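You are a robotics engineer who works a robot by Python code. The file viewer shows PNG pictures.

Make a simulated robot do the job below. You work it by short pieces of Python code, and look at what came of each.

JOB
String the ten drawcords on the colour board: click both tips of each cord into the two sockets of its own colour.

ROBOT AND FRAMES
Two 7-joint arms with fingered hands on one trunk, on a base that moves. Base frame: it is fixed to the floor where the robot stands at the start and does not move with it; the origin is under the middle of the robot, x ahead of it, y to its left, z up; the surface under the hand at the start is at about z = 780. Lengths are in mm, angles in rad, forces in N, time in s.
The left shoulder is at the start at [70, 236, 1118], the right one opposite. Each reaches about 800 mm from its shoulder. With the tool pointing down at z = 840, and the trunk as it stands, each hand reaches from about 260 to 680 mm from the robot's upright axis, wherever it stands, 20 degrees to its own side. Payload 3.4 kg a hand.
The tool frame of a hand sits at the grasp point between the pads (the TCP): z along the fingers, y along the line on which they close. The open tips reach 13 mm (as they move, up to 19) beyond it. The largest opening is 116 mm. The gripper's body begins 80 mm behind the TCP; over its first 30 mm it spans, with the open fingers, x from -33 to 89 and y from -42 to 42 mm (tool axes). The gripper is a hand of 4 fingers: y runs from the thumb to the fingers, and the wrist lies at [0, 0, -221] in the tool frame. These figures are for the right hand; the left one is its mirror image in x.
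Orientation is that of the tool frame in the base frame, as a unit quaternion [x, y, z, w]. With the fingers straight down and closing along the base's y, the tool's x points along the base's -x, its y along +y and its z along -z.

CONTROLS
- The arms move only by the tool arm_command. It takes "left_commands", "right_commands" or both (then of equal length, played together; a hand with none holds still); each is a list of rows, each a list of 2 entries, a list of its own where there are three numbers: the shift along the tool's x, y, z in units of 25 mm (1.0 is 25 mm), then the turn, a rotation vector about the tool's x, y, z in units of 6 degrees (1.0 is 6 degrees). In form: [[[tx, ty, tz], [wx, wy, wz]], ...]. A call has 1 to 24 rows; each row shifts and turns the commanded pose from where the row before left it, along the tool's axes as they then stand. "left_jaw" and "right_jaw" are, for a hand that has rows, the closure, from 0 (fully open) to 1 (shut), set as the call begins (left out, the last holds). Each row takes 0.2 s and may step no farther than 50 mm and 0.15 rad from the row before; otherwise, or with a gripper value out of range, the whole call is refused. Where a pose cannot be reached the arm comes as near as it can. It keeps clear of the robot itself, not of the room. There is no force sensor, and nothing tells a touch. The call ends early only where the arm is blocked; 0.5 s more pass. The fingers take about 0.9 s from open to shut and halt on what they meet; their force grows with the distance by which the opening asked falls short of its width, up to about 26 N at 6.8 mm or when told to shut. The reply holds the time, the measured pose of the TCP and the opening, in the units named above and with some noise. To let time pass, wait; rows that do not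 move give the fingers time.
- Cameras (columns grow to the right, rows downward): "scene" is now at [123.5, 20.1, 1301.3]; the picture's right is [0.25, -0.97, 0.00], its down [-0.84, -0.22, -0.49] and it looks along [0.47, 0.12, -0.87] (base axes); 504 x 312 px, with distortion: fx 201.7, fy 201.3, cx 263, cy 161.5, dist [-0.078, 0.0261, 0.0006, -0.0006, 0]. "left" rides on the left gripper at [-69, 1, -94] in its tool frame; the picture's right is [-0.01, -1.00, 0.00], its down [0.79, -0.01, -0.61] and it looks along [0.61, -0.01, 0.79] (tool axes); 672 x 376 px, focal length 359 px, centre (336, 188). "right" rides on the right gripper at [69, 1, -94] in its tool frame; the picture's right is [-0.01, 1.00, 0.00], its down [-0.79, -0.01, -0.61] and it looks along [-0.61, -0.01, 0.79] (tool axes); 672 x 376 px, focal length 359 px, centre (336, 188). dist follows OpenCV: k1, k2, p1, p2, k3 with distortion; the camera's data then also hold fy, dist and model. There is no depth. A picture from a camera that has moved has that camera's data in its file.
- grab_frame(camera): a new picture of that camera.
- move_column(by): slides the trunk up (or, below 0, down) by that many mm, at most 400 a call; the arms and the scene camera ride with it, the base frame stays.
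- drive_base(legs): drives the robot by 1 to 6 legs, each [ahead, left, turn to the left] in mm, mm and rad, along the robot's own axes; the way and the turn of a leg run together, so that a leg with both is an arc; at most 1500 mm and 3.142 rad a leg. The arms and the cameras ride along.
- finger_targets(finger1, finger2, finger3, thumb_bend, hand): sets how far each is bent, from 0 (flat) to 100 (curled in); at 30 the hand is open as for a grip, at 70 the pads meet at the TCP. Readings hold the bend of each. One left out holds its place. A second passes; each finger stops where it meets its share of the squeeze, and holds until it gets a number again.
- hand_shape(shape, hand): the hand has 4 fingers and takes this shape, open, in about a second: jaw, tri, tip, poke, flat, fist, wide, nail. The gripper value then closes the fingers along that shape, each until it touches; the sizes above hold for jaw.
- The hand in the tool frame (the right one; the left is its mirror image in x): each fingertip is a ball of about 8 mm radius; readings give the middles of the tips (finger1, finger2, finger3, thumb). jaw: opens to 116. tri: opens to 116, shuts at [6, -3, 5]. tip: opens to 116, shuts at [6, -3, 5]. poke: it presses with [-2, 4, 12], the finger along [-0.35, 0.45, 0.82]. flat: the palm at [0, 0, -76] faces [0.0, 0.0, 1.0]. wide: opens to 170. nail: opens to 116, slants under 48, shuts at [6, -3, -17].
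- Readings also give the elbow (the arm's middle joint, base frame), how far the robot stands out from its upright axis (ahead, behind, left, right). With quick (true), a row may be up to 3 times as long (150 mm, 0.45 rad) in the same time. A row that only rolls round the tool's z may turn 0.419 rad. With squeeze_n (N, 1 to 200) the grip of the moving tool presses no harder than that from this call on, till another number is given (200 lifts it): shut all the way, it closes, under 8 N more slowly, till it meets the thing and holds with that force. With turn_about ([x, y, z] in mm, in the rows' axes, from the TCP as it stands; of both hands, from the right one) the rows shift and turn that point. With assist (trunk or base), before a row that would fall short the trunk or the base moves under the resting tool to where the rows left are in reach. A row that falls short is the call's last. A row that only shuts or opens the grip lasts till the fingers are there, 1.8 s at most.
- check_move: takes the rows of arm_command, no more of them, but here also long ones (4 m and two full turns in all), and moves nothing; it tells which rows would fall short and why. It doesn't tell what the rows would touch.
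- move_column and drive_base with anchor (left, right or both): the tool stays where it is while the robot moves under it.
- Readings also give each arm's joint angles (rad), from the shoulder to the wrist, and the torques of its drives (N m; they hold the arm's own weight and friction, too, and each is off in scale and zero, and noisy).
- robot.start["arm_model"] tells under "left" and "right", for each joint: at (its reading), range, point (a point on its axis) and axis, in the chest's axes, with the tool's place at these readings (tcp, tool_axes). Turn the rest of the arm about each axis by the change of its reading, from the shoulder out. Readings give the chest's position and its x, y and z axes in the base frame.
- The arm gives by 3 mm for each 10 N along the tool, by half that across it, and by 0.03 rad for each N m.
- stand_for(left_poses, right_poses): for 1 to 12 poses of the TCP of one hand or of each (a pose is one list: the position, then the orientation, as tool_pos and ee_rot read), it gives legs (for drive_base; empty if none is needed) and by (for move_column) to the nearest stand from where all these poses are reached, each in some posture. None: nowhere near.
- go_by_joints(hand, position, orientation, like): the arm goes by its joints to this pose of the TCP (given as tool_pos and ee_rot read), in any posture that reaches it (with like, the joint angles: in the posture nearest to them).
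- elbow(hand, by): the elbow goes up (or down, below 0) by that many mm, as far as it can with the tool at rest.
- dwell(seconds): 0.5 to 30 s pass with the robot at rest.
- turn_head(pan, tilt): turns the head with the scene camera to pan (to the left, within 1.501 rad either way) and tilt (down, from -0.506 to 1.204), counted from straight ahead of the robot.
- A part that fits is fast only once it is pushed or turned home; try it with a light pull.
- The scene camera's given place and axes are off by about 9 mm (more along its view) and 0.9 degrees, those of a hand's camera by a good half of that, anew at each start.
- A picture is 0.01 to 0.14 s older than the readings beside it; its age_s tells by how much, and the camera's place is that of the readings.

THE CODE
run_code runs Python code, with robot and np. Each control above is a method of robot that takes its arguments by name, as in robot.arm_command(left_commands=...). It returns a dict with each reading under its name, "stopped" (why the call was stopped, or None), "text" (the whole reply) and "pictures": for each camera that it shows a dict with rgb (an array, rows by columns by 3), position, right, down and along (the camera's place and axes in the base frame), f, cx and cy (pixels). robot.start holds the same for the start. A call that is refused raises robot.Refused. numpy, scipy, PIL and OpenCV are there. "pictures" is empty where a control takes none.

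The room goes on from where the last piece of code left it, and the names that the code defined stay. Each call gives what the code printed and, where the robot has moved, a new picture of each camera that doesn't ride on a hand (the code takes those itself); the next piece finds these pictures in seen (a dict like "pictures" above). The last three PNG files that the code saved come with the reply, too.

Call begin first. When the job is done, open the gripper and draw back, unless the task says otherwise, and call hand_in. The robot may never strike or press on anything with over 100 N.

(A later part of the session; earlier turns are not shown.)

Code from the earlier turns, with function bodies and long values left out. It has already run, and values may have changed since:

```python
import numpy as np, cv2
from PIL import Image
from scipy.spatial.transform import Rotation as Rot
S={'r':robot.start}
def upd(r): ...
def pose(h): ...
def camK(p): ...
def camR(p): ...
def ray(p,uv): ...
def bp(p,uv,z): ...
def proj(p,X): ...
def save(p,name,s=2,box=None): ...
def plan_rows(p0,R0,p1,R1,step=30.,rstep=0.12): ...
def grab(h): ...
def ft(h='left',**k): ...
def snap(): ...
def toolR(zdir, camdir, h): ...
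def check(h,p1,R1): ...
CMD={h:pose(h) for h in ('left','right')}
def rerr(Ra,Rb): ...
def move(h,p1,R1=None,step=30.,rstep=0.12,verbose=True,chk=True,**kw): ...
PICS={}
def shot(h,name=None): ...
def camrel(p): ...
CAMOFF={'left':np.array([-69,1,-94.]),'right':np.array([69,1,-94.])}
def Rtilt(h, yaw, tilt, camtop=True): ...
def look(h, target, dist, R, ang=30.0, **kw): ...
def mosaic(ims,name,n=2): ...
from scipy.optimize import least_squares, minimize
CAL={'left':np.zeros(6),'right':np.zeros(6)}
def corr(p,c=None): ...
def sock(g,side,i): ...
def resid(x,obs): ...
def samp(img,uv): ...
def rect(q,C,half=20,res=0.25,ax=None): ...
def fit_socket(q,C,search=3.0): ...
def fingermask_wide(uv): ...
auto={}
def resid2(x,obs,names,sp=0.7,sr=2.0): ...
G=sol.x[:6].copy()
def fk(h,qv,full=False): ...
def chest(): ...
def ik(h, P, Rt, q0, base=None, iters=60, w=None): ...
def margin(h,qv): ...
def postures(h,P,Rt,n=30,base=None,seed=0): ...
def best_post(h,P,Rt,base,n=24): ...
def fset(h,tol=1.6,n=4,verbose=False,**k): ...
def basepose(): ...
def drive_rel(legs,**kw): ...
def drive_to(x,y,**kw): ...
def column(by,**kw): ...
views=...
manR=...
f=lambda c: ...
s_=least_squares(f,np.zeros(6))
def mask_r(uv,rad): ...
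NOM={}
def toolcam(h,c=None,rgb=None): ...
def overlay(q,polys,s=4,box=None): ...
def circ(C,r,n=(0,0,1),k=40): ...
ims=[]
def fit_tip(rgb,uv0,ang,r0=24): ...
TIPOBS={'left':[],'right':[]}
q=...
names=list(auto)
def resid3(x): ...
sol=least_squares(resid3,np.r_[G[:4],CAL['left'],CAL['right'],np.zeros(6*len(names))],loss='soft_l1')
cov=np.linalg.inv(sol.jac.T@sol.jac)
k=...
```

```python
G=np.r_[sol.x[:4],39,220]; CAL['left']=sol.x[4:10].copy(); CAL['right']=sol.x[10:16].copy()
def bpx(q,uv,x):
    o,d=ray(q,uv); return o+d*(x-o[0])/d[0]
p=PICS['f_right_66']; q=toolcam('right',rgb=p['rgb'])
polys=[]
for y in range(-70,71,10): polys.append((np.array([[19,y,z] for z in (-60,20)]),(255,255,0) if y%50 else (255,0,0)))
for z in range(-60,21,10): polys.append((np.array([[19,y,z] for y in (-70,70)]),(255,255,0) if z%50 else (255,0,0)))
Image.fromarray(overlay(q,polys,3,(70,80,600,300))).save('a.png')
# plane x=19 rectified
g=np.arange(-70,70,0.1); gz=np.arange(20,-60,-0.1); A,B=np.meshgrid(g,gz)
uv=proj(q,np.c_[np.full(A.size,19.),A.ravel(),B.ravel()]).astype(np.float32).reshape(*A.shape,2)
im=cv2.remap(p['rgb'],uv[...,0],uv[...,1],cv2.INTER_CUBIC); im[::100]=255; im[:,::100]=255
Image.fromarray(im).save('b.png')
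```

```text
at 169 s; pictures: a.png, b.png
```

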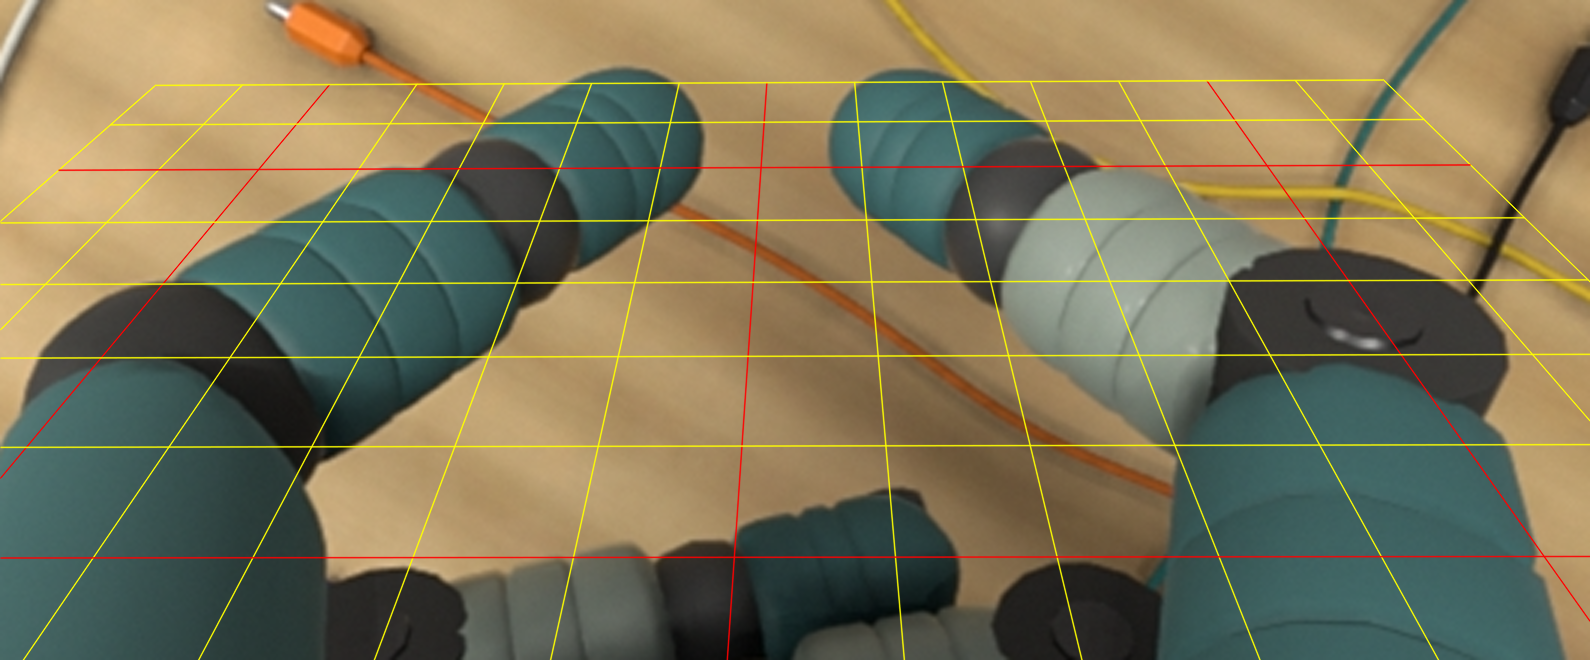

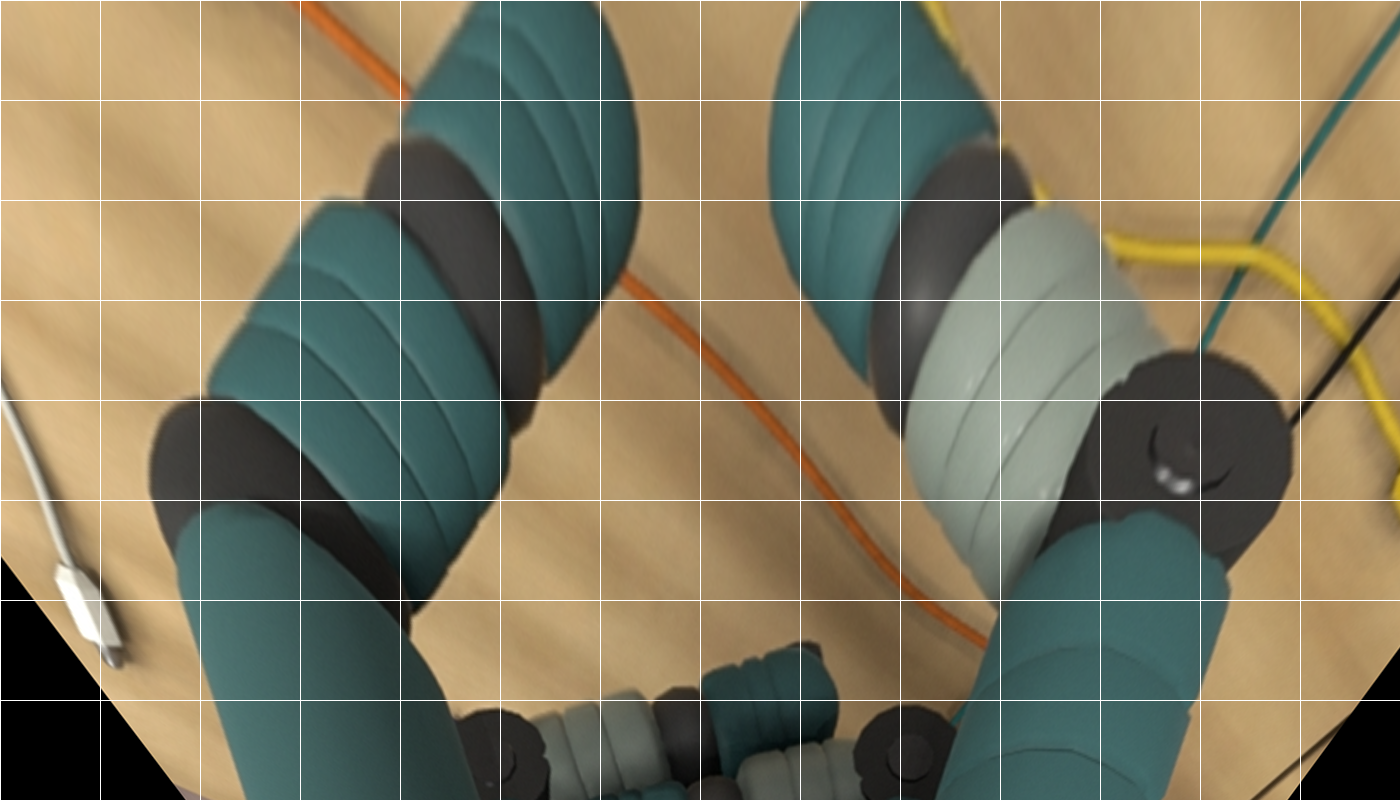

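```python
ZT=780.
def plug_pts(C,d,up,roll=0):
    d=np.array(d,float); d/=np.linalg.norm(d); a=np.cross(up,d); a/=np.linalg.norm(a); b=np.cross(d,a)
    th=np.radians(np.arange(6)*60+roll)[:,None]; ring=np.cos(th)*a+np.sin(th)*b
    th=np.radians(np.arange(12)*30)[:,None]; r12=np.cos(th)*a+np.sin(th)*b
    C=np.array(C,float)
    return dict(front=C+9.5*d+6.93*ring,rear=C-9.5*d+6.93*ring,cone=C-14.5*d+3.9*ring,pin0=C+9.5*d+3.5*r12,pin1=C+17.5*d+3.5*r12,pin2=C+19.3*d+2.2*r12,tip=C+19.5*d)
def plug_polys(C,d,up=(0,0,1),roll=0,col=(0,255,255)):
    P=plug_pts(C,d,up,roll); cl=lambda A:np.vstack([A,A[:1]])
    return [(cl(P[k]),col) for k in ('front','rear','cone','pin2')]+[(np.array([P['front'][i],P['rear'][i],P['cone'][i]]),col) for i in (0,3)]+[(P['tip'][None],(255,0,255))]
def grads(rgb,sig=0.8):
    im=cv2.GaussianBlur(np.sqrt(rgb.astype(np.float32)+8)*10,(0,0),sig)
    L=im.mean(2,keepdims=True); im=(im-L)*2.0+L*0.7
    return cv2.Sobel(im,cv2.CV_32F,1,0,ksize=3)/8, cv2.Sobel(im,cv2.CV_32F,0,1,ksize=3)/8
def sil_score(q,g,P,valid=None):
    uv=proj(q,np.vstack([P['front'],P['rear'],P['cone']])).astype(np.float32)
    H=cv2.convexHull(uv)[:,0].astype(float); E=np.roll(H,-1,0)-H; L=np.linalg.norm(E,axis=1)+1e-9
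    cum=np.r_[0,np.cumsum(L)]; s=(np.arange(90)+.5)/90*cum[-1]; i=np.clip(np.searchsorted(cum,s)-1,0,len(L)-1)
    pts=H[i]+E[i]*((s-cum[i])/L[i])[:,None]; n=np.c_[E[i,1],-E[i,0]]/L[i][:,None]
    v=np.sqrt(np.linalg.norm(samp(g[0],pts)*n[:,:1]+samp(g[1],pts)*n[:,1:],axis=1))
    return v.mean()
def dvec(a): return np.array([np.cos(a),np.sin(a),0.])
def fit_plug(qs,C0,a0,rng=8,arng=15,z=None,freez=False):
    if z is None: z=ZT+6
    gs=[grads(q['rgb'],1.6) for q in qs]
    def f(x): return -sum(sil_score(q,g,plug_pts([x[0],x[1],x[3] if len(x)>3 else z],dvec(x[2]/15),(0,0,1))) for q,g in zip(qs,gs))
    cands=sorted((f([C0[0]+a,C0[1]+b,np.radians(a0+c)*15]),C0[0]+a,C0[1]+b,np.radians(a0+c)*15) for a in np.arange(-rng,rng+.1,2) for b in np.arange(-rng,rng+.1,2) for c in np.arange(-arng,arng+.1,max(arng/2,1) if arng<=20 else 10))
    gs=[grads(q['rgb'],0.8) for q in qs]; best=None
    for cnd in cands[:4]:
        x=np.array(cnd[1:]+((z,) if freez else ()))
        s=minimize(f,x,method='Nelder-Mead',options=dict(initial_simplex=np.vstack([x,x+np.eye(len(x))*0.8]),xatol=0.03,fatol=1e-3))
        if best is None or s.fun<best.fun: best=s
    x=best.x; return np.array([x[0],x[1],x[3] if freez else z]),np.degrees(x[2]/15),-best.fun/len(qs)
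def zoomat(q,C,polys,w=60,s=5,hh=None):
    uv=proj(q,C)[0]; hh=hh or w; x0=int(np.clip(uv[0]-w,0,672-2*w)); y0=int(np.clip(uv[1]-hh,0,376-2*hh))
    return overlay(q,polys,s,(x0,y0,x0+2*w,y0+2*hh))
PINCH={'left':np.array([-19,0,4.8]),'right':np.array([19,0,4.8])}
def at_pinch(h,X,R): return np.array(X,float)-R@PINCH[h]
q=corr(PICS['rb5']); C=bp(q,(583,97),786); print(C)
C,a,scv=fit_plug([q,corr(PICS['rb0']),corr(PICS['b1']),corr(PICS['c3'])],C,5,freez=True); print(C,a,scv)
fset('right',finger1=50,thumb_bend=50)
print(S['r']['right_joint angles'],S['r']['right_elbow'])
for R in [Rtilt('right',90,0),Rtilt('right',a,0,False)]:
    print(postures('right',[600,345,950],R,10)[:2])
```

```text
[624.9 343.2 786. ]
[624.  344.3 789.1] 10.175329417878304 3.4516624658726807
[1.77, 0.068, -1.557, 1.234, -1.038, 1.274, -2.351] [307.6, 123.4, 1175.2]
[]
[]
at 171 s; pictures: scene
```

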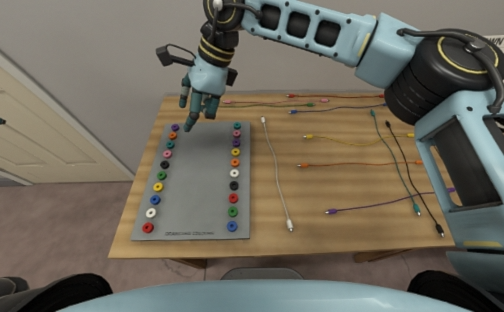

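```python
def swing_twist(R0,R1):
    z0,z1=R0[:,2],R1[:,2]; ax=np.cross(z0,z1); s=np.linalg.norm(ax)
    sw=ax/s*np.arctan2(s,z0@z1) if s>1e-9 else np.zeros(3)
    M=(Rot.from_rotvec(sw).as_matrix()@R0).T@R1
    return sw,np.arctan2(M[1,0],M[0,0])
def path_poses(h,p0,R0,p1,R1,tw=None,step=30.,rstep=0.13,ref=None):
    ref=PINCH[h] if ref is None else ref
    sw,t0=swing_twist(R0,R1); tw=t0 if tw is None else tw
    a0=p0+R0@ref; a1=p1+R1@ref
    n=int(max(1,np.ceil(np.linalg.norm(a1-a0)/step),np.ceil(np.hypot(np.linalg.norm(sw),tw)/rstep)))
    out=[]
    for i in range(1,n+1):
        t=i/n; R=Rot.from_rotvec(sw*t).as_matrix()@R0@Rot.from_rotvec([0,0,tw*t]).as_matrix()
        out.append((a0+(a1-a0)*t-R@ref,R))
    return out
def rows_of(p0,R0,poses):
    rows=[]
    for p,R in poses:
        rows.append([list(map(float,R0.T@(p-p0)/25)),list(map(float,Rot.from_matrix(R0.T@R).as_rotvec()/np.radians(6)))]); p0,R0=p,R
    return rows
def simpath(h,poses,q0=None):
    qv=np.array(S['r'][h+'_joint angles'] if q0 is None else q0); worst=9
    for k,(p,R) in enumerate(poses):
        qv,ok=ik(h,p,R,qv,iters=15)
        if not ok: return -1+k/len(poses)*0.5,qv
        worst=min(worst,margin(h,qv)[6])
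    return worst,qv
def run_poses(h,poses,chk=True,verbose=True,**kw):
    p0,R0=CMD[h]
    if chk and len(poses)>1:
        k=int(np.ceil(len(poses)/24)); sub=poses[::-1][::k][::-1]
        c=robot.check_move(**{h+'_commands':rows_of(p0,R0,sub)})
        if 'every row is in reach' not in c['text']: print('CHECK:',c['text'].split('\n')[0]); raise RuntimeError('unreachable')
    rows=rows_of(p0,R0,poses)
    for i in range(0,len(rows),24):
        r=upd(robot.arm_command(**{h+'_commands':rows[i:i+24]},**kw))
        if r.get('stopped'):
            print(r['text']); CMD[h]=pose(h); raise RuntimeError('stopped')
    CMD[h]=poses[-1]; pm,Rm=pose(h); e=pm-CMD[h][0]
    if verbose or np.linalg.norm(e)>8: print(h,'pinch at',pm+Rm@PINCH[h],'err',e,'rot',rerr(CMD[h][1],Rm)*1000,'q',np.round(r[h+'_joint angles'],2).tolist())
    return r
def go(h,X,R=None,step=30.,rstep=0.13,verbose=True,**kw):
    # X: place of the pinch point
    p0,R0=CMD[h]; R=R0 if R is None else R; p1=at_pinch(h,X,R)
    sw,t0=swing_twist(R0,R); poses=path_poses(h,p0,R0,p1,R,t0,step,rstep)
    if abs(t0)>0.6:
        alt=path_poses(h,p0,R0,p1,R,t0-np.sign(t0)*2*np.pi,step,rstep)
        s0,s1=simpath(h,poses)[0],simpath(h,alt)[0]
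        if s0<0.15 and s1>s0+0.1: poses=alt
    return run_poses(h,poses,verbose=verbose,**kw)
def pinch_cmd(h): return CMD[h][0]+CMD[h][1]@PINCH[h]
def campose(q,h):
    # tool pose from a corrected picture
    tc=toolcam(h); R=camR(q)@camR(tc).T; return q['position']-R@tc['position'],R
ZT=783.
go('left',[300,700,1050])
drive_to(20,380)
go('right',[520,330,950],Rtilt('right',30,30))
go('right',[590,338,900],Rtilt('right',10,25,False))
go('right',[610,342,835],Rtilt('right',10,22,False))
p=shot('right','w1'); q=corr(p); C1,a1,scv=fit_plug([q],C,a); print(C1,a1,scv)
Image.fromarray(overlay(q,plug_polys(C1,dvec(np.radians(a1))),2)).save('a.png')
```

```text
left pinch at [ 302.4  700.1 1048.9] err [ 2.4  0.  -1.2] rot [-1.6 -4.9  0.7] q [0.94, 2.26, -0.5, 2.48, -1.05, 1.26, -1.11]
base [22.2, 381.9, -0.003] cmd-meas [array([-0.4, -0.1,  0. ]), array([ 0.5,  4.4, -0.2])]
right pinch at [519.2 326.6 950.3] err [-0.9 -3.3  0.1] rot [ 4.9 -4.7 -5.5] q [2.07, 0.7, -2.03, 2.12, -1.75, 0.93, -0.59]
right pinch at [590.4 334.8 901.9] err [ 0.3 -3.3  2. ] rot [ 2.6 -6.7 -7.9] q [1.76, 0.4, -1.83, 1.55, -1.78, 1.15, 2.63]
right pinch at [611.7 338.  835.2] err [ 1.6 -4.1  0.3] rot [-1.  -5.8 -9.6] q [1.64, 0.29, -1.88, 1.33, -1.76, 1.06, 2.54]
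[622.2 343.6 789. ] 9.456295658976472 3.1949218983136
at 185 s; pictures: scene, a.png
```

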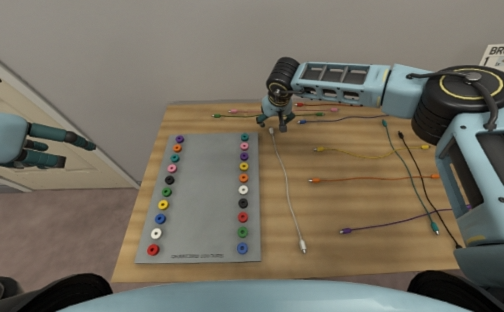

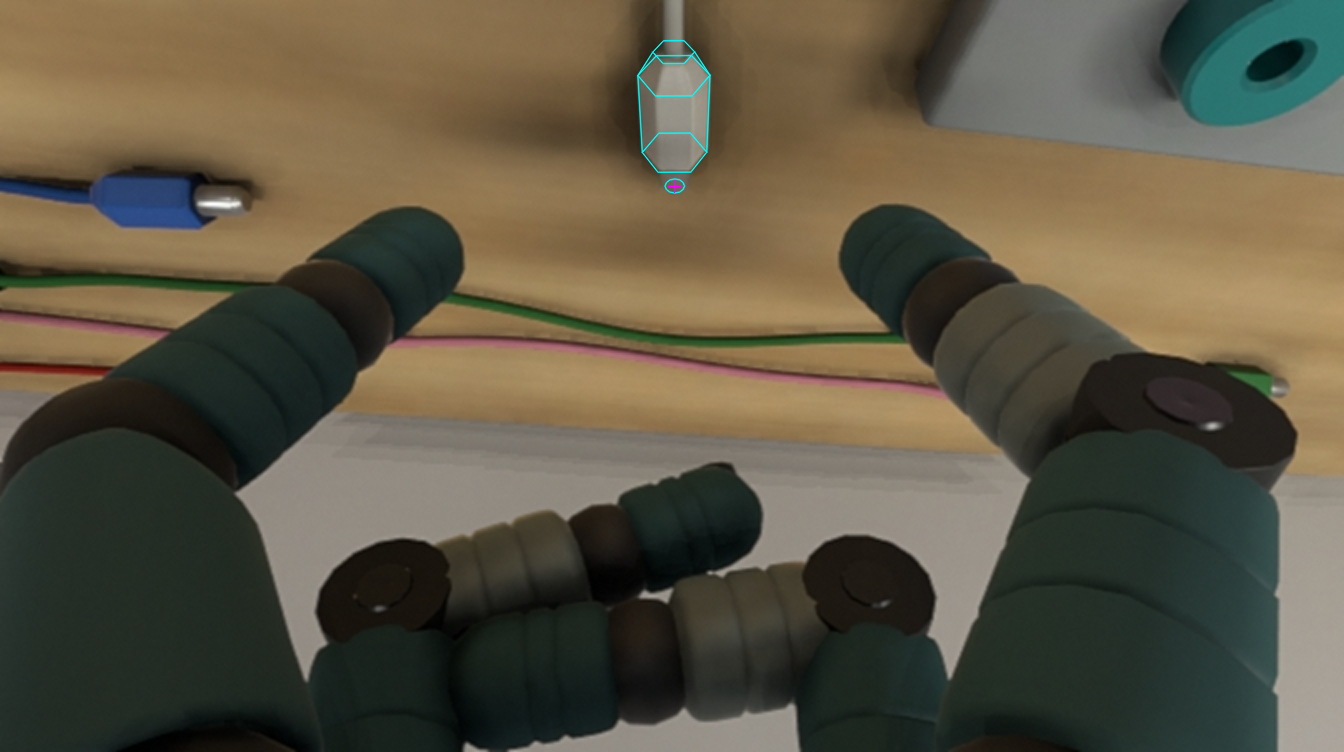

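```python
def sync(h,q=None,gain=0.6):
    ps=[pose(h)]+([campose(q,h)] if q is not None else [])
    pm=np.mean([a for a,b in ps],0); p,R=CMD[h]
    rv=np.mean([rerr(R,b) for a,b in ps],0)
    CMD[h]=(p+gain*(pm-p),Rot.from_rotvec(gain*rv).as_matrix()@R)
sync('right',q,0.9)
fset('right',finger3=92,finger1=58,thumb_bend=58,n=2,verbose=True)
Cw=(C+C1)/2; aw=9.8; d=dvec(np.radians(aw))
Rg=Rtilt('right',aw,45,False)
go('right',Cw-3*d+[0,0,22],Rg)
p=shot('right','w2'); q2=corr(p); sync('right',q2)
C2,a2,scv=fit_plug([q,q2],Cw,aw,4,4,freez=True); print(C2,a2,scv)
tp,tR=campose(q2,'right'); print('pinch by cam',tp+tR@PINCH['right'],'cmd',pinch_cmd('right'))
Image.fromarray(overlay(q2,plug_polys(C2,dvec(np.radians(a2))),2)).save('a.png')
print(S['r']['right_joint torques'])
```

```text
right {'finger3': 92, 'finger1': 58, 'thumb_bend': 58} calls 2 [[17.8, 27.2, 4.9], [-19.5, -19.0, -45.6], [-19.8, 12.5, -20.1], [18.2, -27.5, 5.0]] [57.0, 100.0, 86.0, 57.0]
right pinch at [619.3 343.2 811. ] err [-0.7 -0.4 -0.1] rot [5.6 5.1 2.8] q [1.49, 0.42, -1.87, 1.62, -2.5, 0.97, 3.02]
[622.6 343.8 788.5] 10.02235439237304 2.2756822373554826
pinch by cam [618.2 344.2 813.1] cmd [619.3 343.6 811.6]
[13.06, 1.03, 6.98, 0.34, -0.52, 0.08, 0.05]
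at 189 s; pictures: scene, a.png
```

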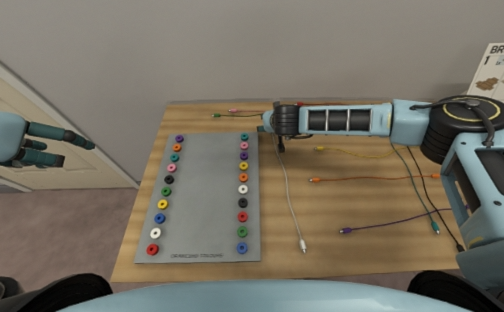

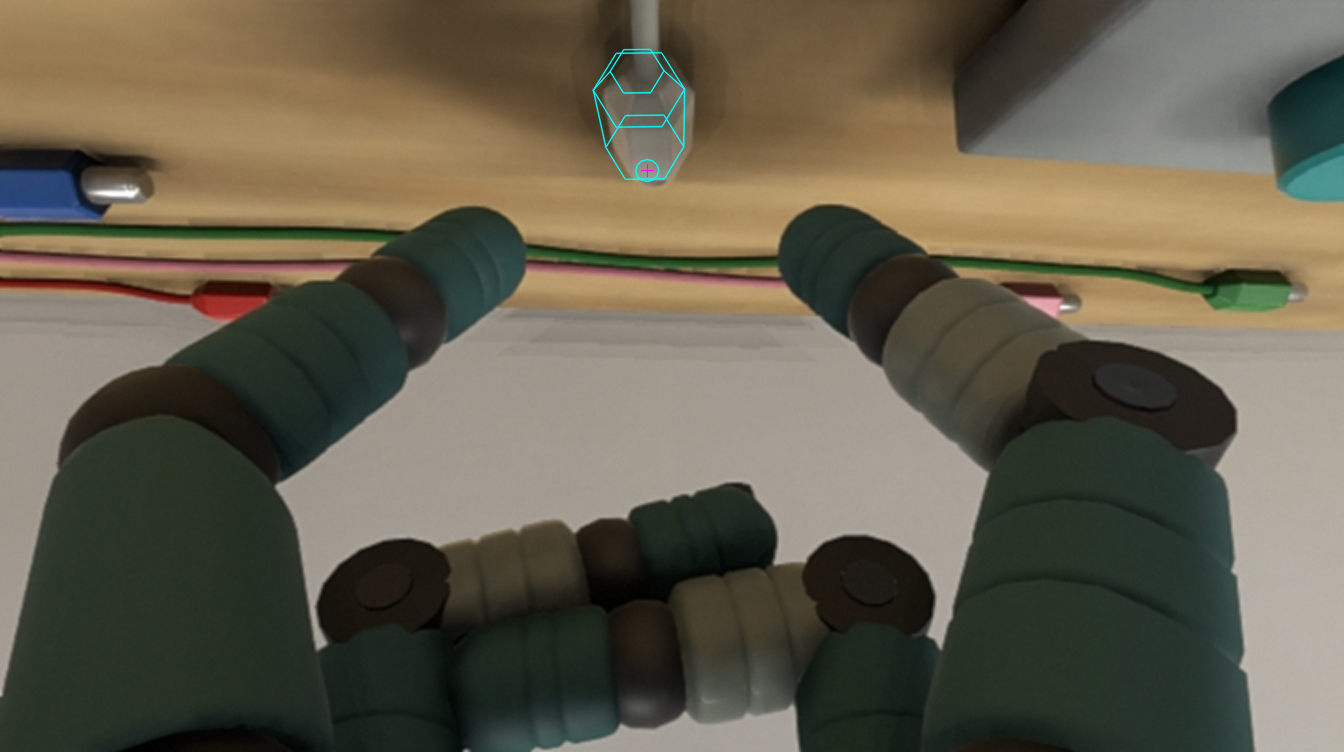

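```python
def fit_rel(q,C0,a0,rng=3):
    # free lateral and height, along-axis fixed
    g=grads(q['rgb'],1.0); d=dvec(np.radians(a0)); n=np.array([-d[1],d[0],0])
    f=lambda x:-sil_score(q,g,plug_pts(C0+n*x[0]+[0,0,x[1]],d,(0,0,1)))
    b=min((f([u,v]),u,v) for u in np.arange(-rng,rng+.1,.5) for v in np.arange(-rng,rng+.1,.5))
    x=np.array(b[1:]); s=minimize(f,x,method='Nelder-Mead',options=dict(initial_simplex=np.vstack([x,x+np.eye(2)*0.3]),xatol=0.02))
    return C0+n*s.x[0]+[0,0,s.x[1]]
def in_tool(q,h,X):
    tp,tR=campose(q,h); return tR.T@(np.array(X)-tp)
r=upd(robot.elbow(hand='right',by=40)); print(r['right_joint angles'],r['right_elbow'],r['right_tool_pos'])
Cw=C2.copy(); ims=[]
for z in (800,796,794,792.5):
    X=Cw-3*d; X[2]=z
    go('right',X,Rg,step=8)
    p=shot('right'); q=corr(p); Cr=fit_rel(q,Cw,aw); tp,tR=campose(q,'right'); pc=tp+tR@PINCH['right']
    print(z,'pinch',pc,'plug-pinch',Cr-pc,S['r']['right_joint torques'])
    ims.append(overlay(q,plug_polys(Cr,d),3,(215,60,437,180)))
mosaic(ims,'a.png')
```

```text
[1.492, 0.424, -1.874, 1.627, -2.503, 0.974, 3.021] [349.3, 57.0, 1088.1] [629.3, 344.6, 828.3]
right pinch at [619.4 343.8 798.5] err [-0.3  0.5 -1.5] rot [2.1 2.9 1.2] q [1.4, 0.43, -1.81, 1.6, -2.56, 0.98, 2.98]
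800 pinch [617.1 344.3 800.2] plug-pinch [  5.3   1.2 -13.6] [13.32, 0.06, 6.9, 0.49, -0.58, 0.01, -0.03]
right pinch at [620.6 343.9 795.7] err [ 0.9  0.6 -0.3] rot [1.4 2.9 3. ] q [1.38, 0.43, -1.78, 1.59, -2.58, 0.99, 2.97]
796 pinch [619.9 342.3 796. ] plug-pinch [ 2.9  1.1 -9.3] [13.16, 0.65, 6.98, 0.34, -0.59, -0.07, 0.01]
right pinch at [620.6 342.2 794.6] err [ 0.9 -1.1  0.6] rot [2.1 2.9 1.2] q [1.34, 0.43, -1.75, 1.58, -2.6, 1.0, 2.94]
794 pinch [619.4 342.7 794.3] plug-pinch [ 3.2  1.3 -7.3] [13.11, 1.38, 7.39, 0.54, -0.57, -0.03, -0.04]
right pinch at [620.4 342.1 791. ] err [ 0.7 -1.2 -1.5] rot [1.5 1.  2.9] q [1.33, 0.43, -1.75, 1.58, -2.6, 1.0, 2.95]
792.5 pinch [618.8 343.4 791.3] plug-pinch [ 3.8  0.9 -5.4] [12.97, 0.06, 6.79, 0.32, -0.63, -0.06, -0.04]
at 192 s; pictures: scene, a.png
```

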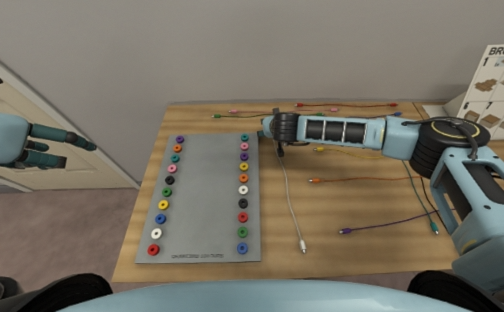

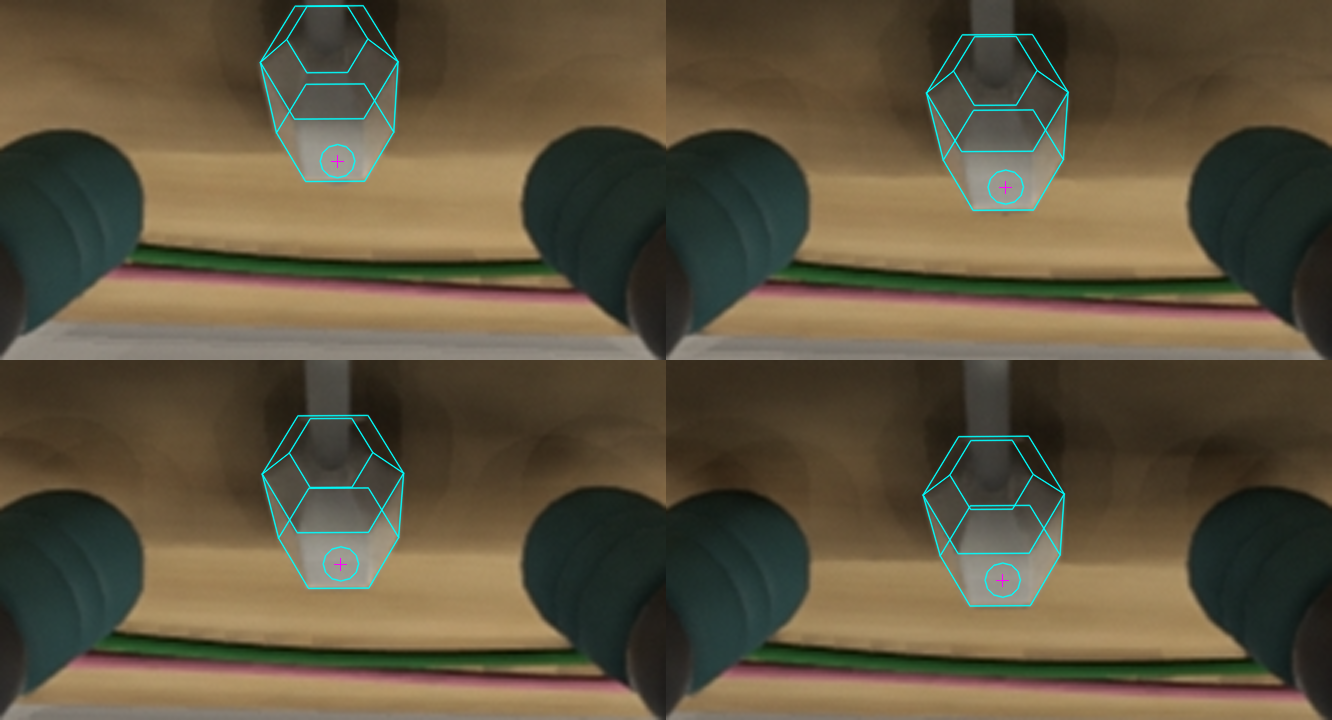

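```python
ZT=780.5
C3,a3,scv=fit_plug([corr(PICS['w1'])],Cw,aw,4,4); print(C3,a3)
Cw=np.r_[(C3[:2]+Cw[:2])/2,786.5]; ims=[]
for z in (791,790,789,788):
    X=Cw-3*d; X[2]=z
    go('right',X,Rg,step=8,verbose=False)
    p=shot('right'); q=corr(p); Cr=fit_rel(q,Cw,aw); tp,tR=campose(q,'right'); pc=tp+tR@PINCH['right']
    print(z,'pinch',pc,'plug-pinch',Cr-pc,S['r']['right_joint torques'],S['r']['right_fingertips'][::3])
    ims.append(overlay(q,plug_polys(Cr,d),3,(215,60,437,180)))
mosaic(ims,'a.png')
```

```text
[624.2 344.  786.5] 9.962740006674181
791 pinch [618.7 343.4 791.1] plug-pinch [ 4.6  1.  -5.7] [13.03, 1.11, 6.98, 0.62, -0.57, -0.19, 0.01] [[17.8, 27.2, 4.9], [18.2, -27.5, 5.0]]
790 pinch [618.4 343.7 790.6] plug-pinch [ 4.9  1.2 -5.1] [12.73, 1.03, 6.85, 0.67, -0.6, -0.19, -0.06] [[17.8, 27.2, 4.9], [18.2, -27.5, 5.0]]
789 pinch [620.1 342.9 790. ] plug-pinch [ 3.3  1.4 -3.3] [12.86, 0.04, 5.9, 0.68, -0.23, -0.06, -0.05] [[19.3, 26.6, 3.8], [17.4, -27.3, 5.6]]
788 pinch [619.8 342.8 790.4] plug-pinch [ 3.6  1.5 -3.7] [9.01, 0.28, 3.66, 0.58, 0.6, 0.05, 0.05] [[18.4, 28.4, 4.5], [19.2, -26.4, 4.9]]
at 194 s; pictures: scene, a.png
```

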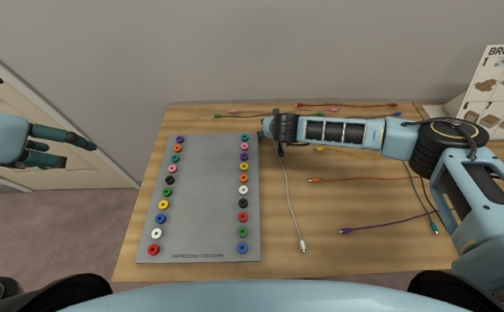

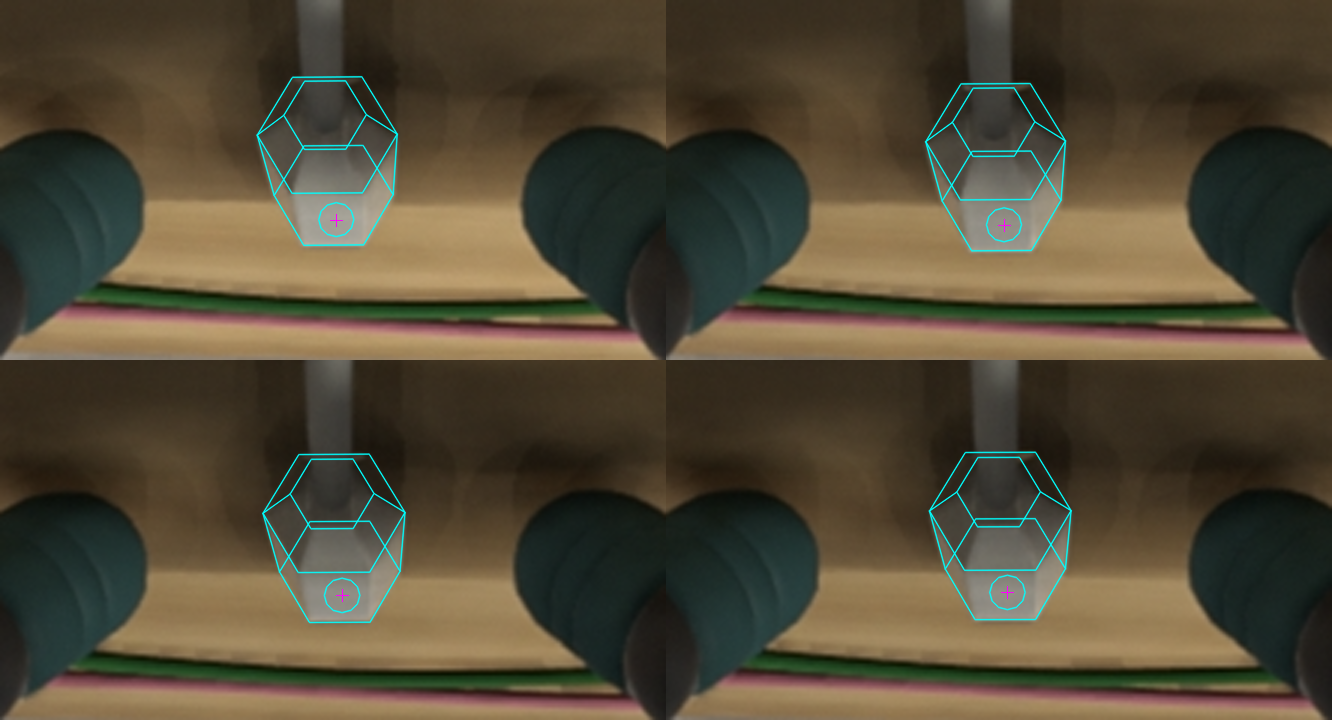

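```python
ZT=781.3
X=Cw-3*d; X[2]=790.2
go('right',X,Rg,step=8,verbose=False); print(S['r']['right_joint torques'])
ims=[]
def crop_tips(p,s=3): 
    return cv2.resize(p['rgb'][60:180,215:437] if p['hand']=='right' else p['rgb'][66:186,235:457],None,fx=s,fy=s,interpolation=cv2.INTER_CUBIC)
for b in (64,72,72):
    ft('right',finger1=b,thumb_bend=b); print(S['r']['right_joint torques']); ims.append(crop_tips(shot('right')))
go('right',X+[0,0,25],Rg,step=8); p=shot('right','w3'); ims.append(crop_tips(p)); print(S['r']['right_fingertips'])
mosaic(ims,'a.png')
```

```text
[12.17, 1.54, 6.21, -0.1, -0.29, 0.09, -0.06]
{'finger1': 64, 'thumb_bend': 64} [[19.5, 19.2, 5.5], [-19.5, -19.0, -45.6], [-19.8, 12.5, -20.1], [17.9, -19.9, 4.6]] [62.0, 100.0, 86.0, 61.0] 24.0
[11.77, 1.87, 5.71, 0.24, -0.34, 0.21, -0.13]
{'finger1': 72, 'thumb_bend': 72} [[19.7, 17.7, 5.7], [-19.5, -19.0, -45.6], [-19.8, 12.5, -20.1], [17.5, -1.8, 2.4]] [63.0, 100.0, 86.0, 73.0] 5.7
[11.01, 0.05, 5.14, 0.78, 0.33, -0.32, -0.03]
{'finger1': 72, 'thumb_bend': 72} [[18.7, 15.1, 5.7], [-19.5, -19.0, -45.6], [-19.8, 12.5, -20.1], [18.5, -6.1, 4.8]] [65.0, 100.0, 86.0, 71.0] 6.1
[10.96, 1.41, 4.58, -0.14, -0.03, 0.09, -0.06]
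right pinch at [620.2 343.5 813.7] err [-0.3  0.1 -1.5] rot [2.7 0.4 5.7] q [1.36, 0.45, -1.72, 1.62, -2.56, 1.03, 2.91]
[[18.9, 6.9, 3.2], [-19.5, -19.0, -45.6], [-19.8, 12.5, -20.1], [19.0, -5.9, 3.8]]
at 200 s; pictures: scene, a.png
```

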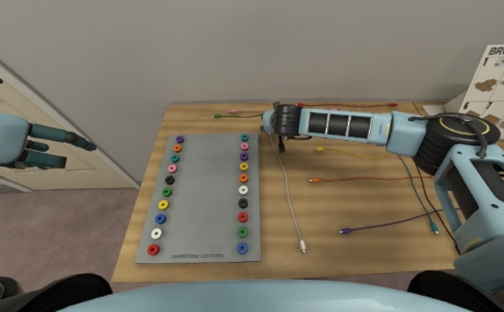

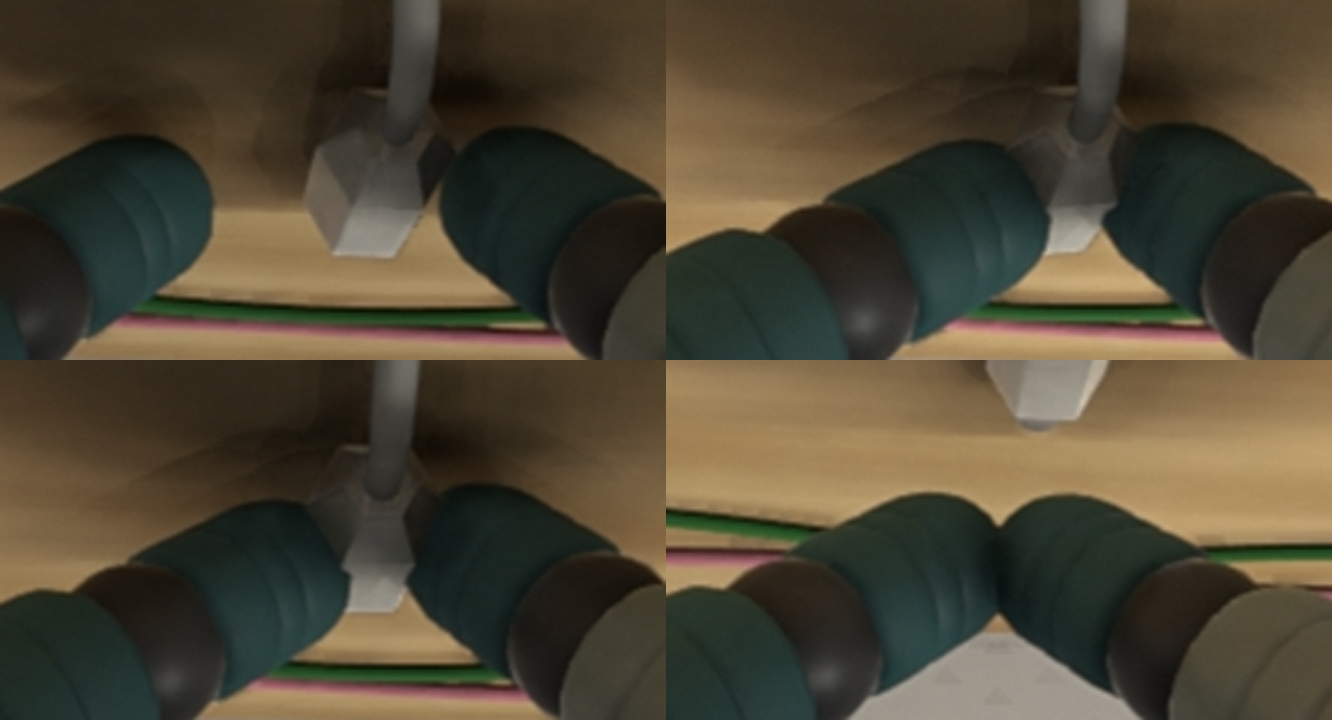

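```python
fset('right',finger1=58,thumb_bend=58)
go('right',[612,342,832],Rtilt('right',10,18,False))
p=shot('right','w4'); q=corr(p); sync('right',q); C1,a1,scv=fit_plug([q],Cw+[4,0,0],aw,8,20); print(C1,a1,scv)
ims=[zoomat(q,C1,[],50,6),zoomat(q,C1,plug_polys(C1,dvec(np.radians(a1))),50,6)]
q=corr(PICS['w1']); C0,a0,scv=fit_plug([q],Cw,aw,4,5); print(C0,a0)
ims+=[zoomat(q,C0,[],50,6),zoomat(q,C0,plug_polys(C0,dvec(np.radians(a0))),50,6)]
mosaic(ims,'a.png')
```

```text
right pinch at [612.  342.5 830.7] err [ 0.1  0.4 -1.3] rot [ 2.9  1.9 -1.7] q [1.44, 0.26, -1.59, 1.2, -1.9, 1.26, 2.4]
[622.4 350.9 787.3] 4.098886538678769 3.456502464527534
[623.5 343.9 787.3] 9.858644368916107
at 203 s; pictures: scene, a.png
```

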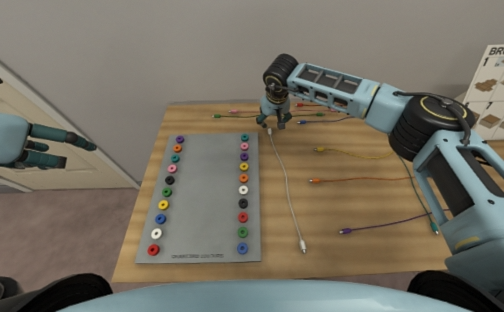

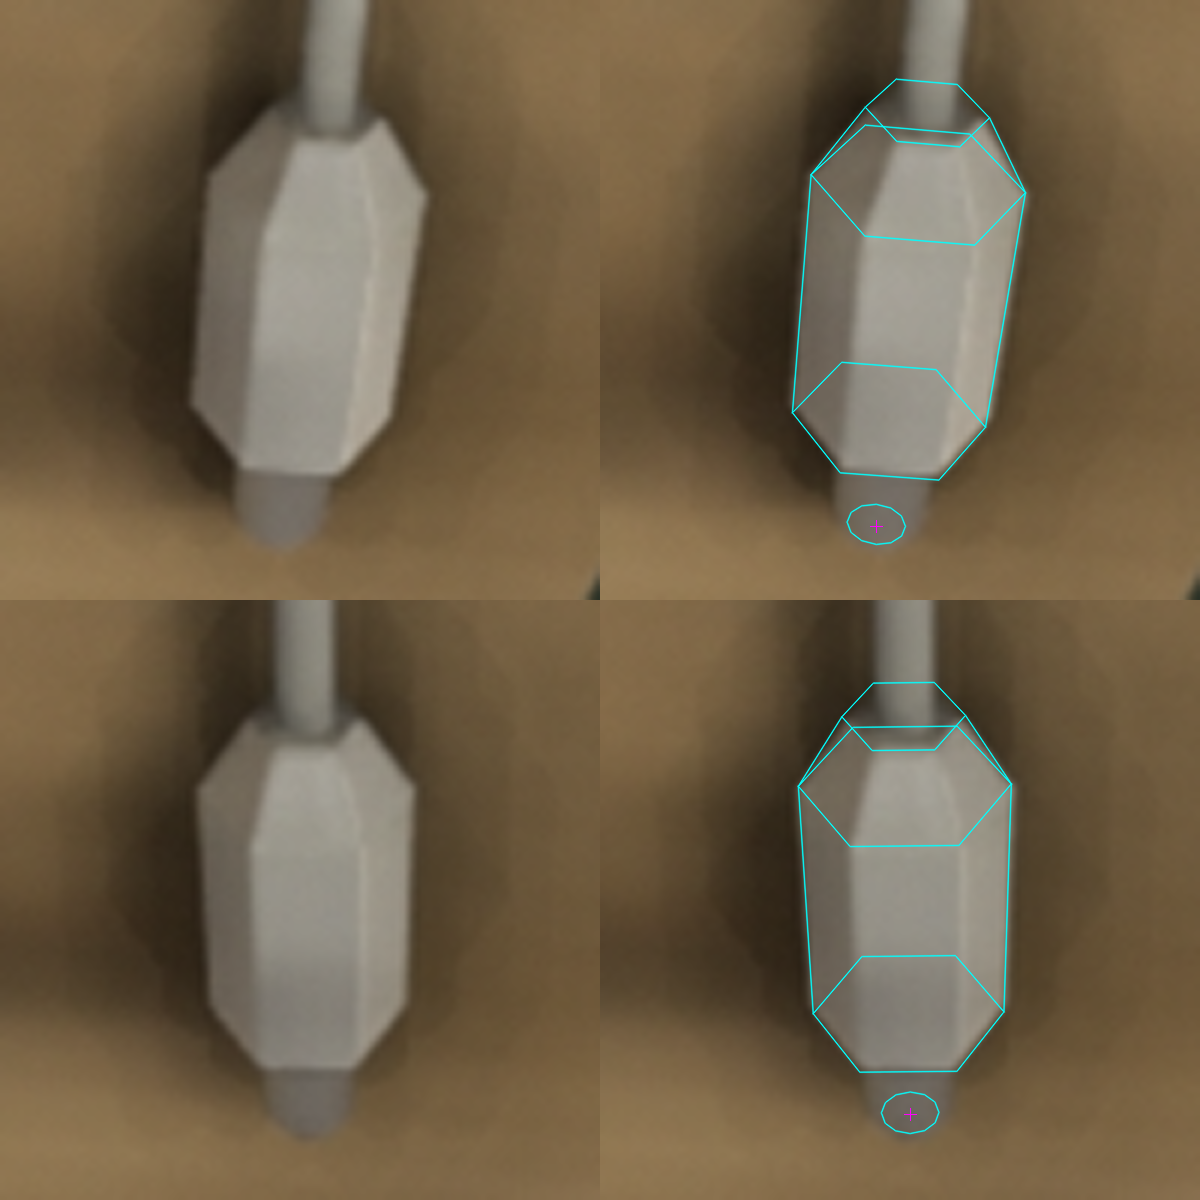

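```python
go('right',[540,320,950],Rtilt('right',10,18,False))
PINCH={'left':np.array([19,0,4.8]),'right':np.array([-19,0,4.8])}
for h in ('right','left'):
    fset(h,finger3=40,finger1=2,thumb_bend=2); fset(h,finger2=60,finger3=60,verbose=True)
drive_to(20,200)
go('right',[420,190,900],Rtilt('right',90,50))
go('right',[420,205,835],Rtilt('right',90,62))
p=shot('right','o1'); q=corr(p); sync('right',q,0.8)
C1,a1,scv=fit_plug([q],np.array([421,216,787]),90,8,15); print(C1,a1,scv)
Image.fromarray(overlay(q,plug_polys(C1,dvec(np.radians(a1))),2)).save('a.png')
print(S['r']['right_elbow'])
```

```text
right pinch at [539.2 320.1 948.6] err [-0.8  0.  -1.4] rot [ 1.1 -0.2 -2. ] q [1.66, 0.49, -1.5, 1.66, -1.75, 1.5, 2.57]
right {'finger2': 60, 'finger3': 60} calls 3 [[18.9, 90.7, -10.6], [-18.5, 23.1, 4.8], [-18.8, -22.6, 4.9], [19.8, -90.7, -9.5]] [2.0, 60.0, 60.0, 0.0]
left {'finger2': 60, 'finger3': 60} calls 3 [[-18.6, 90.0, -10.3], [19.2, 21.8, 4.4], [19.3, -23.7, 5.7], [-18.5, -91.6, -10.4]] [2.0, 60.0, 60.0, 4.0]
base [20.5, 201.6, -0.002] cmd-meas [array([ 0.3, -3.9,  1.4]), array([ 1.7, -4.5,  0.7])]
right pinch at [418.1 191.7 898. ] err [-1.9  1.7 -1.9] rot [ 2.1 -3.2 -3.1] q [1.12, 0.91, -1.27, 2.1, -1.41, 0.87, -2.15]
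right pinch at [416.4 208.1 831. ] err [-3.5  3.  -4. ] rot [ 4.1  3.4 -2.9] q [0.86, 0.89, -1.28, 1.97, -1.23, 0.64, -2.57]
[423.3 219.4 787.3] 90.973226940967 3.8157261003335736
[238.1, -229.0, 998.6]
at 231 s; pictures: scene, a.png
```

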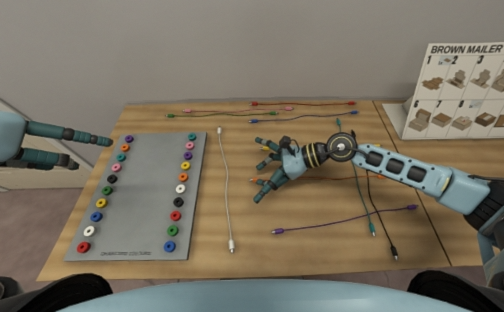

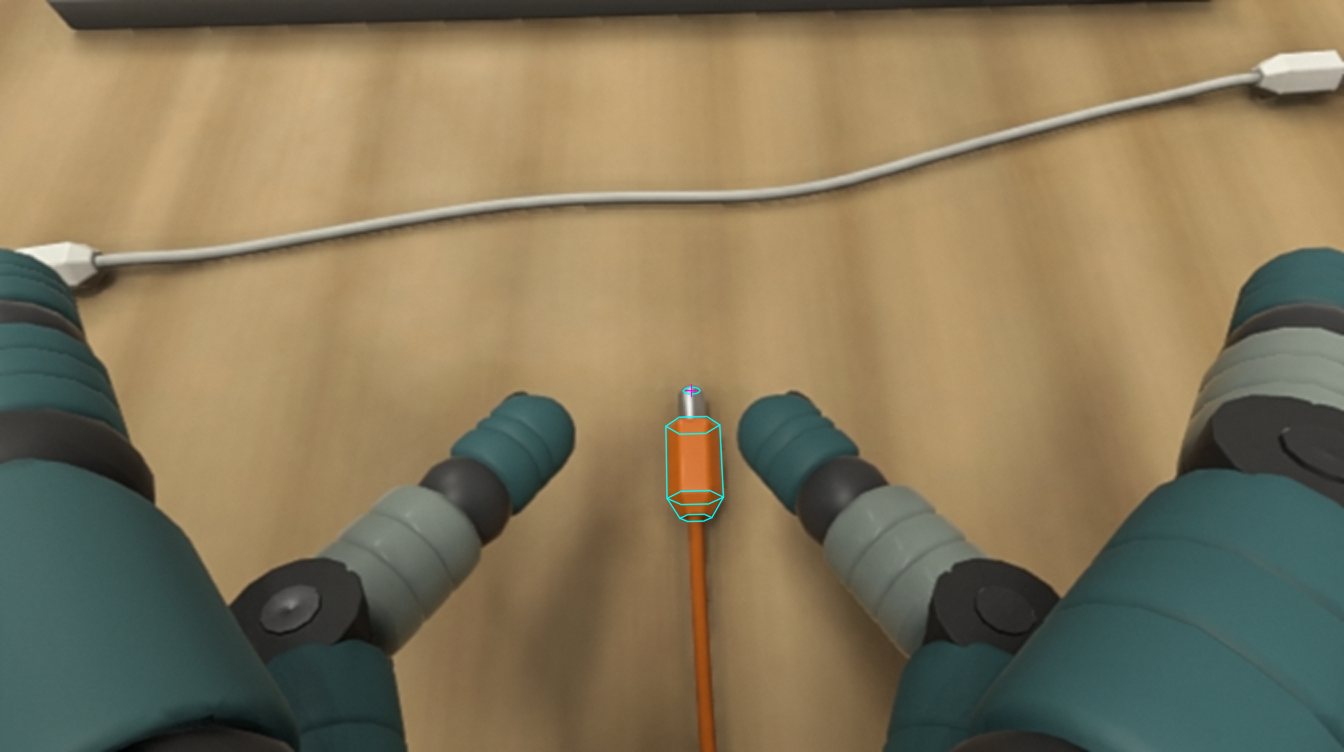

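```python
TSIG=np.array([0.5,0.6,0.35,0.3,0.08,0.08,0.06])
def tq(h): return np.array(S['r'][h+'_joint torques'],float)
def force(h,t0,full=False):
    # force of the surroundings on the pinch point, from the change of the drive torques
    P,Rt,pts,ax=fk(h,S['r'][h+'_joint angles'],True); X=P+Rt@PINCH[h]
    J=np.cross(ax,X-pts)/1000.; dt=tq(h)-t0
    A=-J/TSIG[:,None]; b=dt/TSIG
    if full: return np.linalg.lstsq(np.vstack([A,np.eye(3)*0.1]),np.r_[b,0,0,0],rcond=None)[0]
    return float(A[:,2]@b/(A[:,2]@A[:,2]))
def cam_pinch(q,h):
    tp,tR=campose(q,h); return tp+tR@PINCH[h]
def tip_polys(q,h,col=(255,255,0)):
    tp,tR=campose(q,h); T=np.array(S['r'][h+'_fingertips'])
    return [(circ(tp+tR@T[k],8,tp+tR@T[k]-q['position']),col) for k in (1,2)]
h='right'; ap=a1; d=dvec(np.radians(ap)); Rg=Rtilt(h,ap,62); Cp=C1
X=Cp-3*d; X[2]=806
go(h,X,Rg,step=15)
fset(h,finger2=63,finger3=63,n=1); fset(h,finger2=63,finger3=63,n=1,verbose=True)
p=shot(h); q=corr(p); C2,a2,scv=fit_plug([q],Cp,ap,4,4); pc=cam_pinch(q,h); print(C2,a2,pc,C2-pc)
ims=[zoomat(q,pc,plug_polys(C2,dvec(np.radians(a2)))+tip_polys(q,h),80,4,55)]
X=pinch_cmd(h)+(C2-3*d-pc)*[1,1,0]; 
X[2]=794; go(h,X,Rg,step=8); t0=tq(h)
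for z in np.arange(792,785,-0.8):
    X[2]=z; go(h,X,Rg,verbose=False); F=force(h,t0); print(round(z,1),round(F,1),tq(h)-t0,pose(h)[0]-CMD[h][0])
    if F>1.5: break
p=shot(h); q=corr(p); C3,a3,scv=fit_plug([q],C2,ap,2,4); pc=cam_pinch(q,h); print(C3,a3,pc,C3-pc)
ims.append(zoomat(q,pc,plug_polys(C3,dvec(np.radians(a3)))+tip_polys(q,h),80,4,55))
mosaic(ims,'a.png')
```

```text
right pinch at [423.3 215.6 807. ] err [-0.1 -0.8  1. ] rot [ 0.9 -0.2  2.7] q [0.82, 0.82, -1.28, 1.87, -1.21, 0.66, -2.67]
right {'finger2': 63, 'finger3': 63} calls 1 [[18.9, 90.7, -10.6], [-19.0, 18.0, 5.2], [-19.6, -17.6, 4.7], [18.9, -89.9, -9.2]] [2.0, 63.0, 63.0, 0.0]
[424.2 218.6 787.3] 91.1399695061596 [422.7 215.2 806.7] [  1.5   3.4 -19.4]
right pinch at [425.3 215.5 793.9] err [ 0.3 -1.3 -0.1] rot [ 0.9 -0.2  2.7] q [0.8, 0.8, -1.28, 1.84, -1.21, 0.66, -2.7]
792.0 -0.9 [ 0.1 -0.6  0.5  0.2  0.2  0.1 -0.1] [ 1.7 -0.4  1.3]
791.2 -0.5 [ 0.1  0.3  0.2  0.2  0.1  0.  -0. ] [1.5 0.  1. ]
790.4 -0.9 [0.4 0.1 0.6 0.5 0.1 0.1 0.1] [1.4 0.  1.7]
789.6 -0.2 [-0.2  0.   0.1  0.1  0.   0.   0. ] [1.4 0.1 2.5]
788.8 -0.5 [ 0.3 -0.2  0.2  0.2  0.  -0.   0. ] [-0.2 -0.2  0.3]
788.0 -0.9 [-0.   0.5  0.6  0.3  0.2  0.1 -0.1] [0.  0.5 2.6]
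787.2 0.8 [-0.8  0.4  0.  -0.2  0.   0.2  0. ] [ 1.1 -0.1  1.3]
786.4 1.3 [-0.5  0.6 -0.5 -0.1 -0.1  0.2 -0. ] [ 1.  -0.1  2. ]
785.6 4.4 [-1.3  1.5 -1.9 -0.4 -0.5  0.4  0. ] [ 1.  -0.1  2.8]
[423.6 219.6 787.3] 91.62139402069562 [425.  217.5 789.2] [-1.4  2.1 -1.9]
at 239 s; pictures: scene, a.png
```

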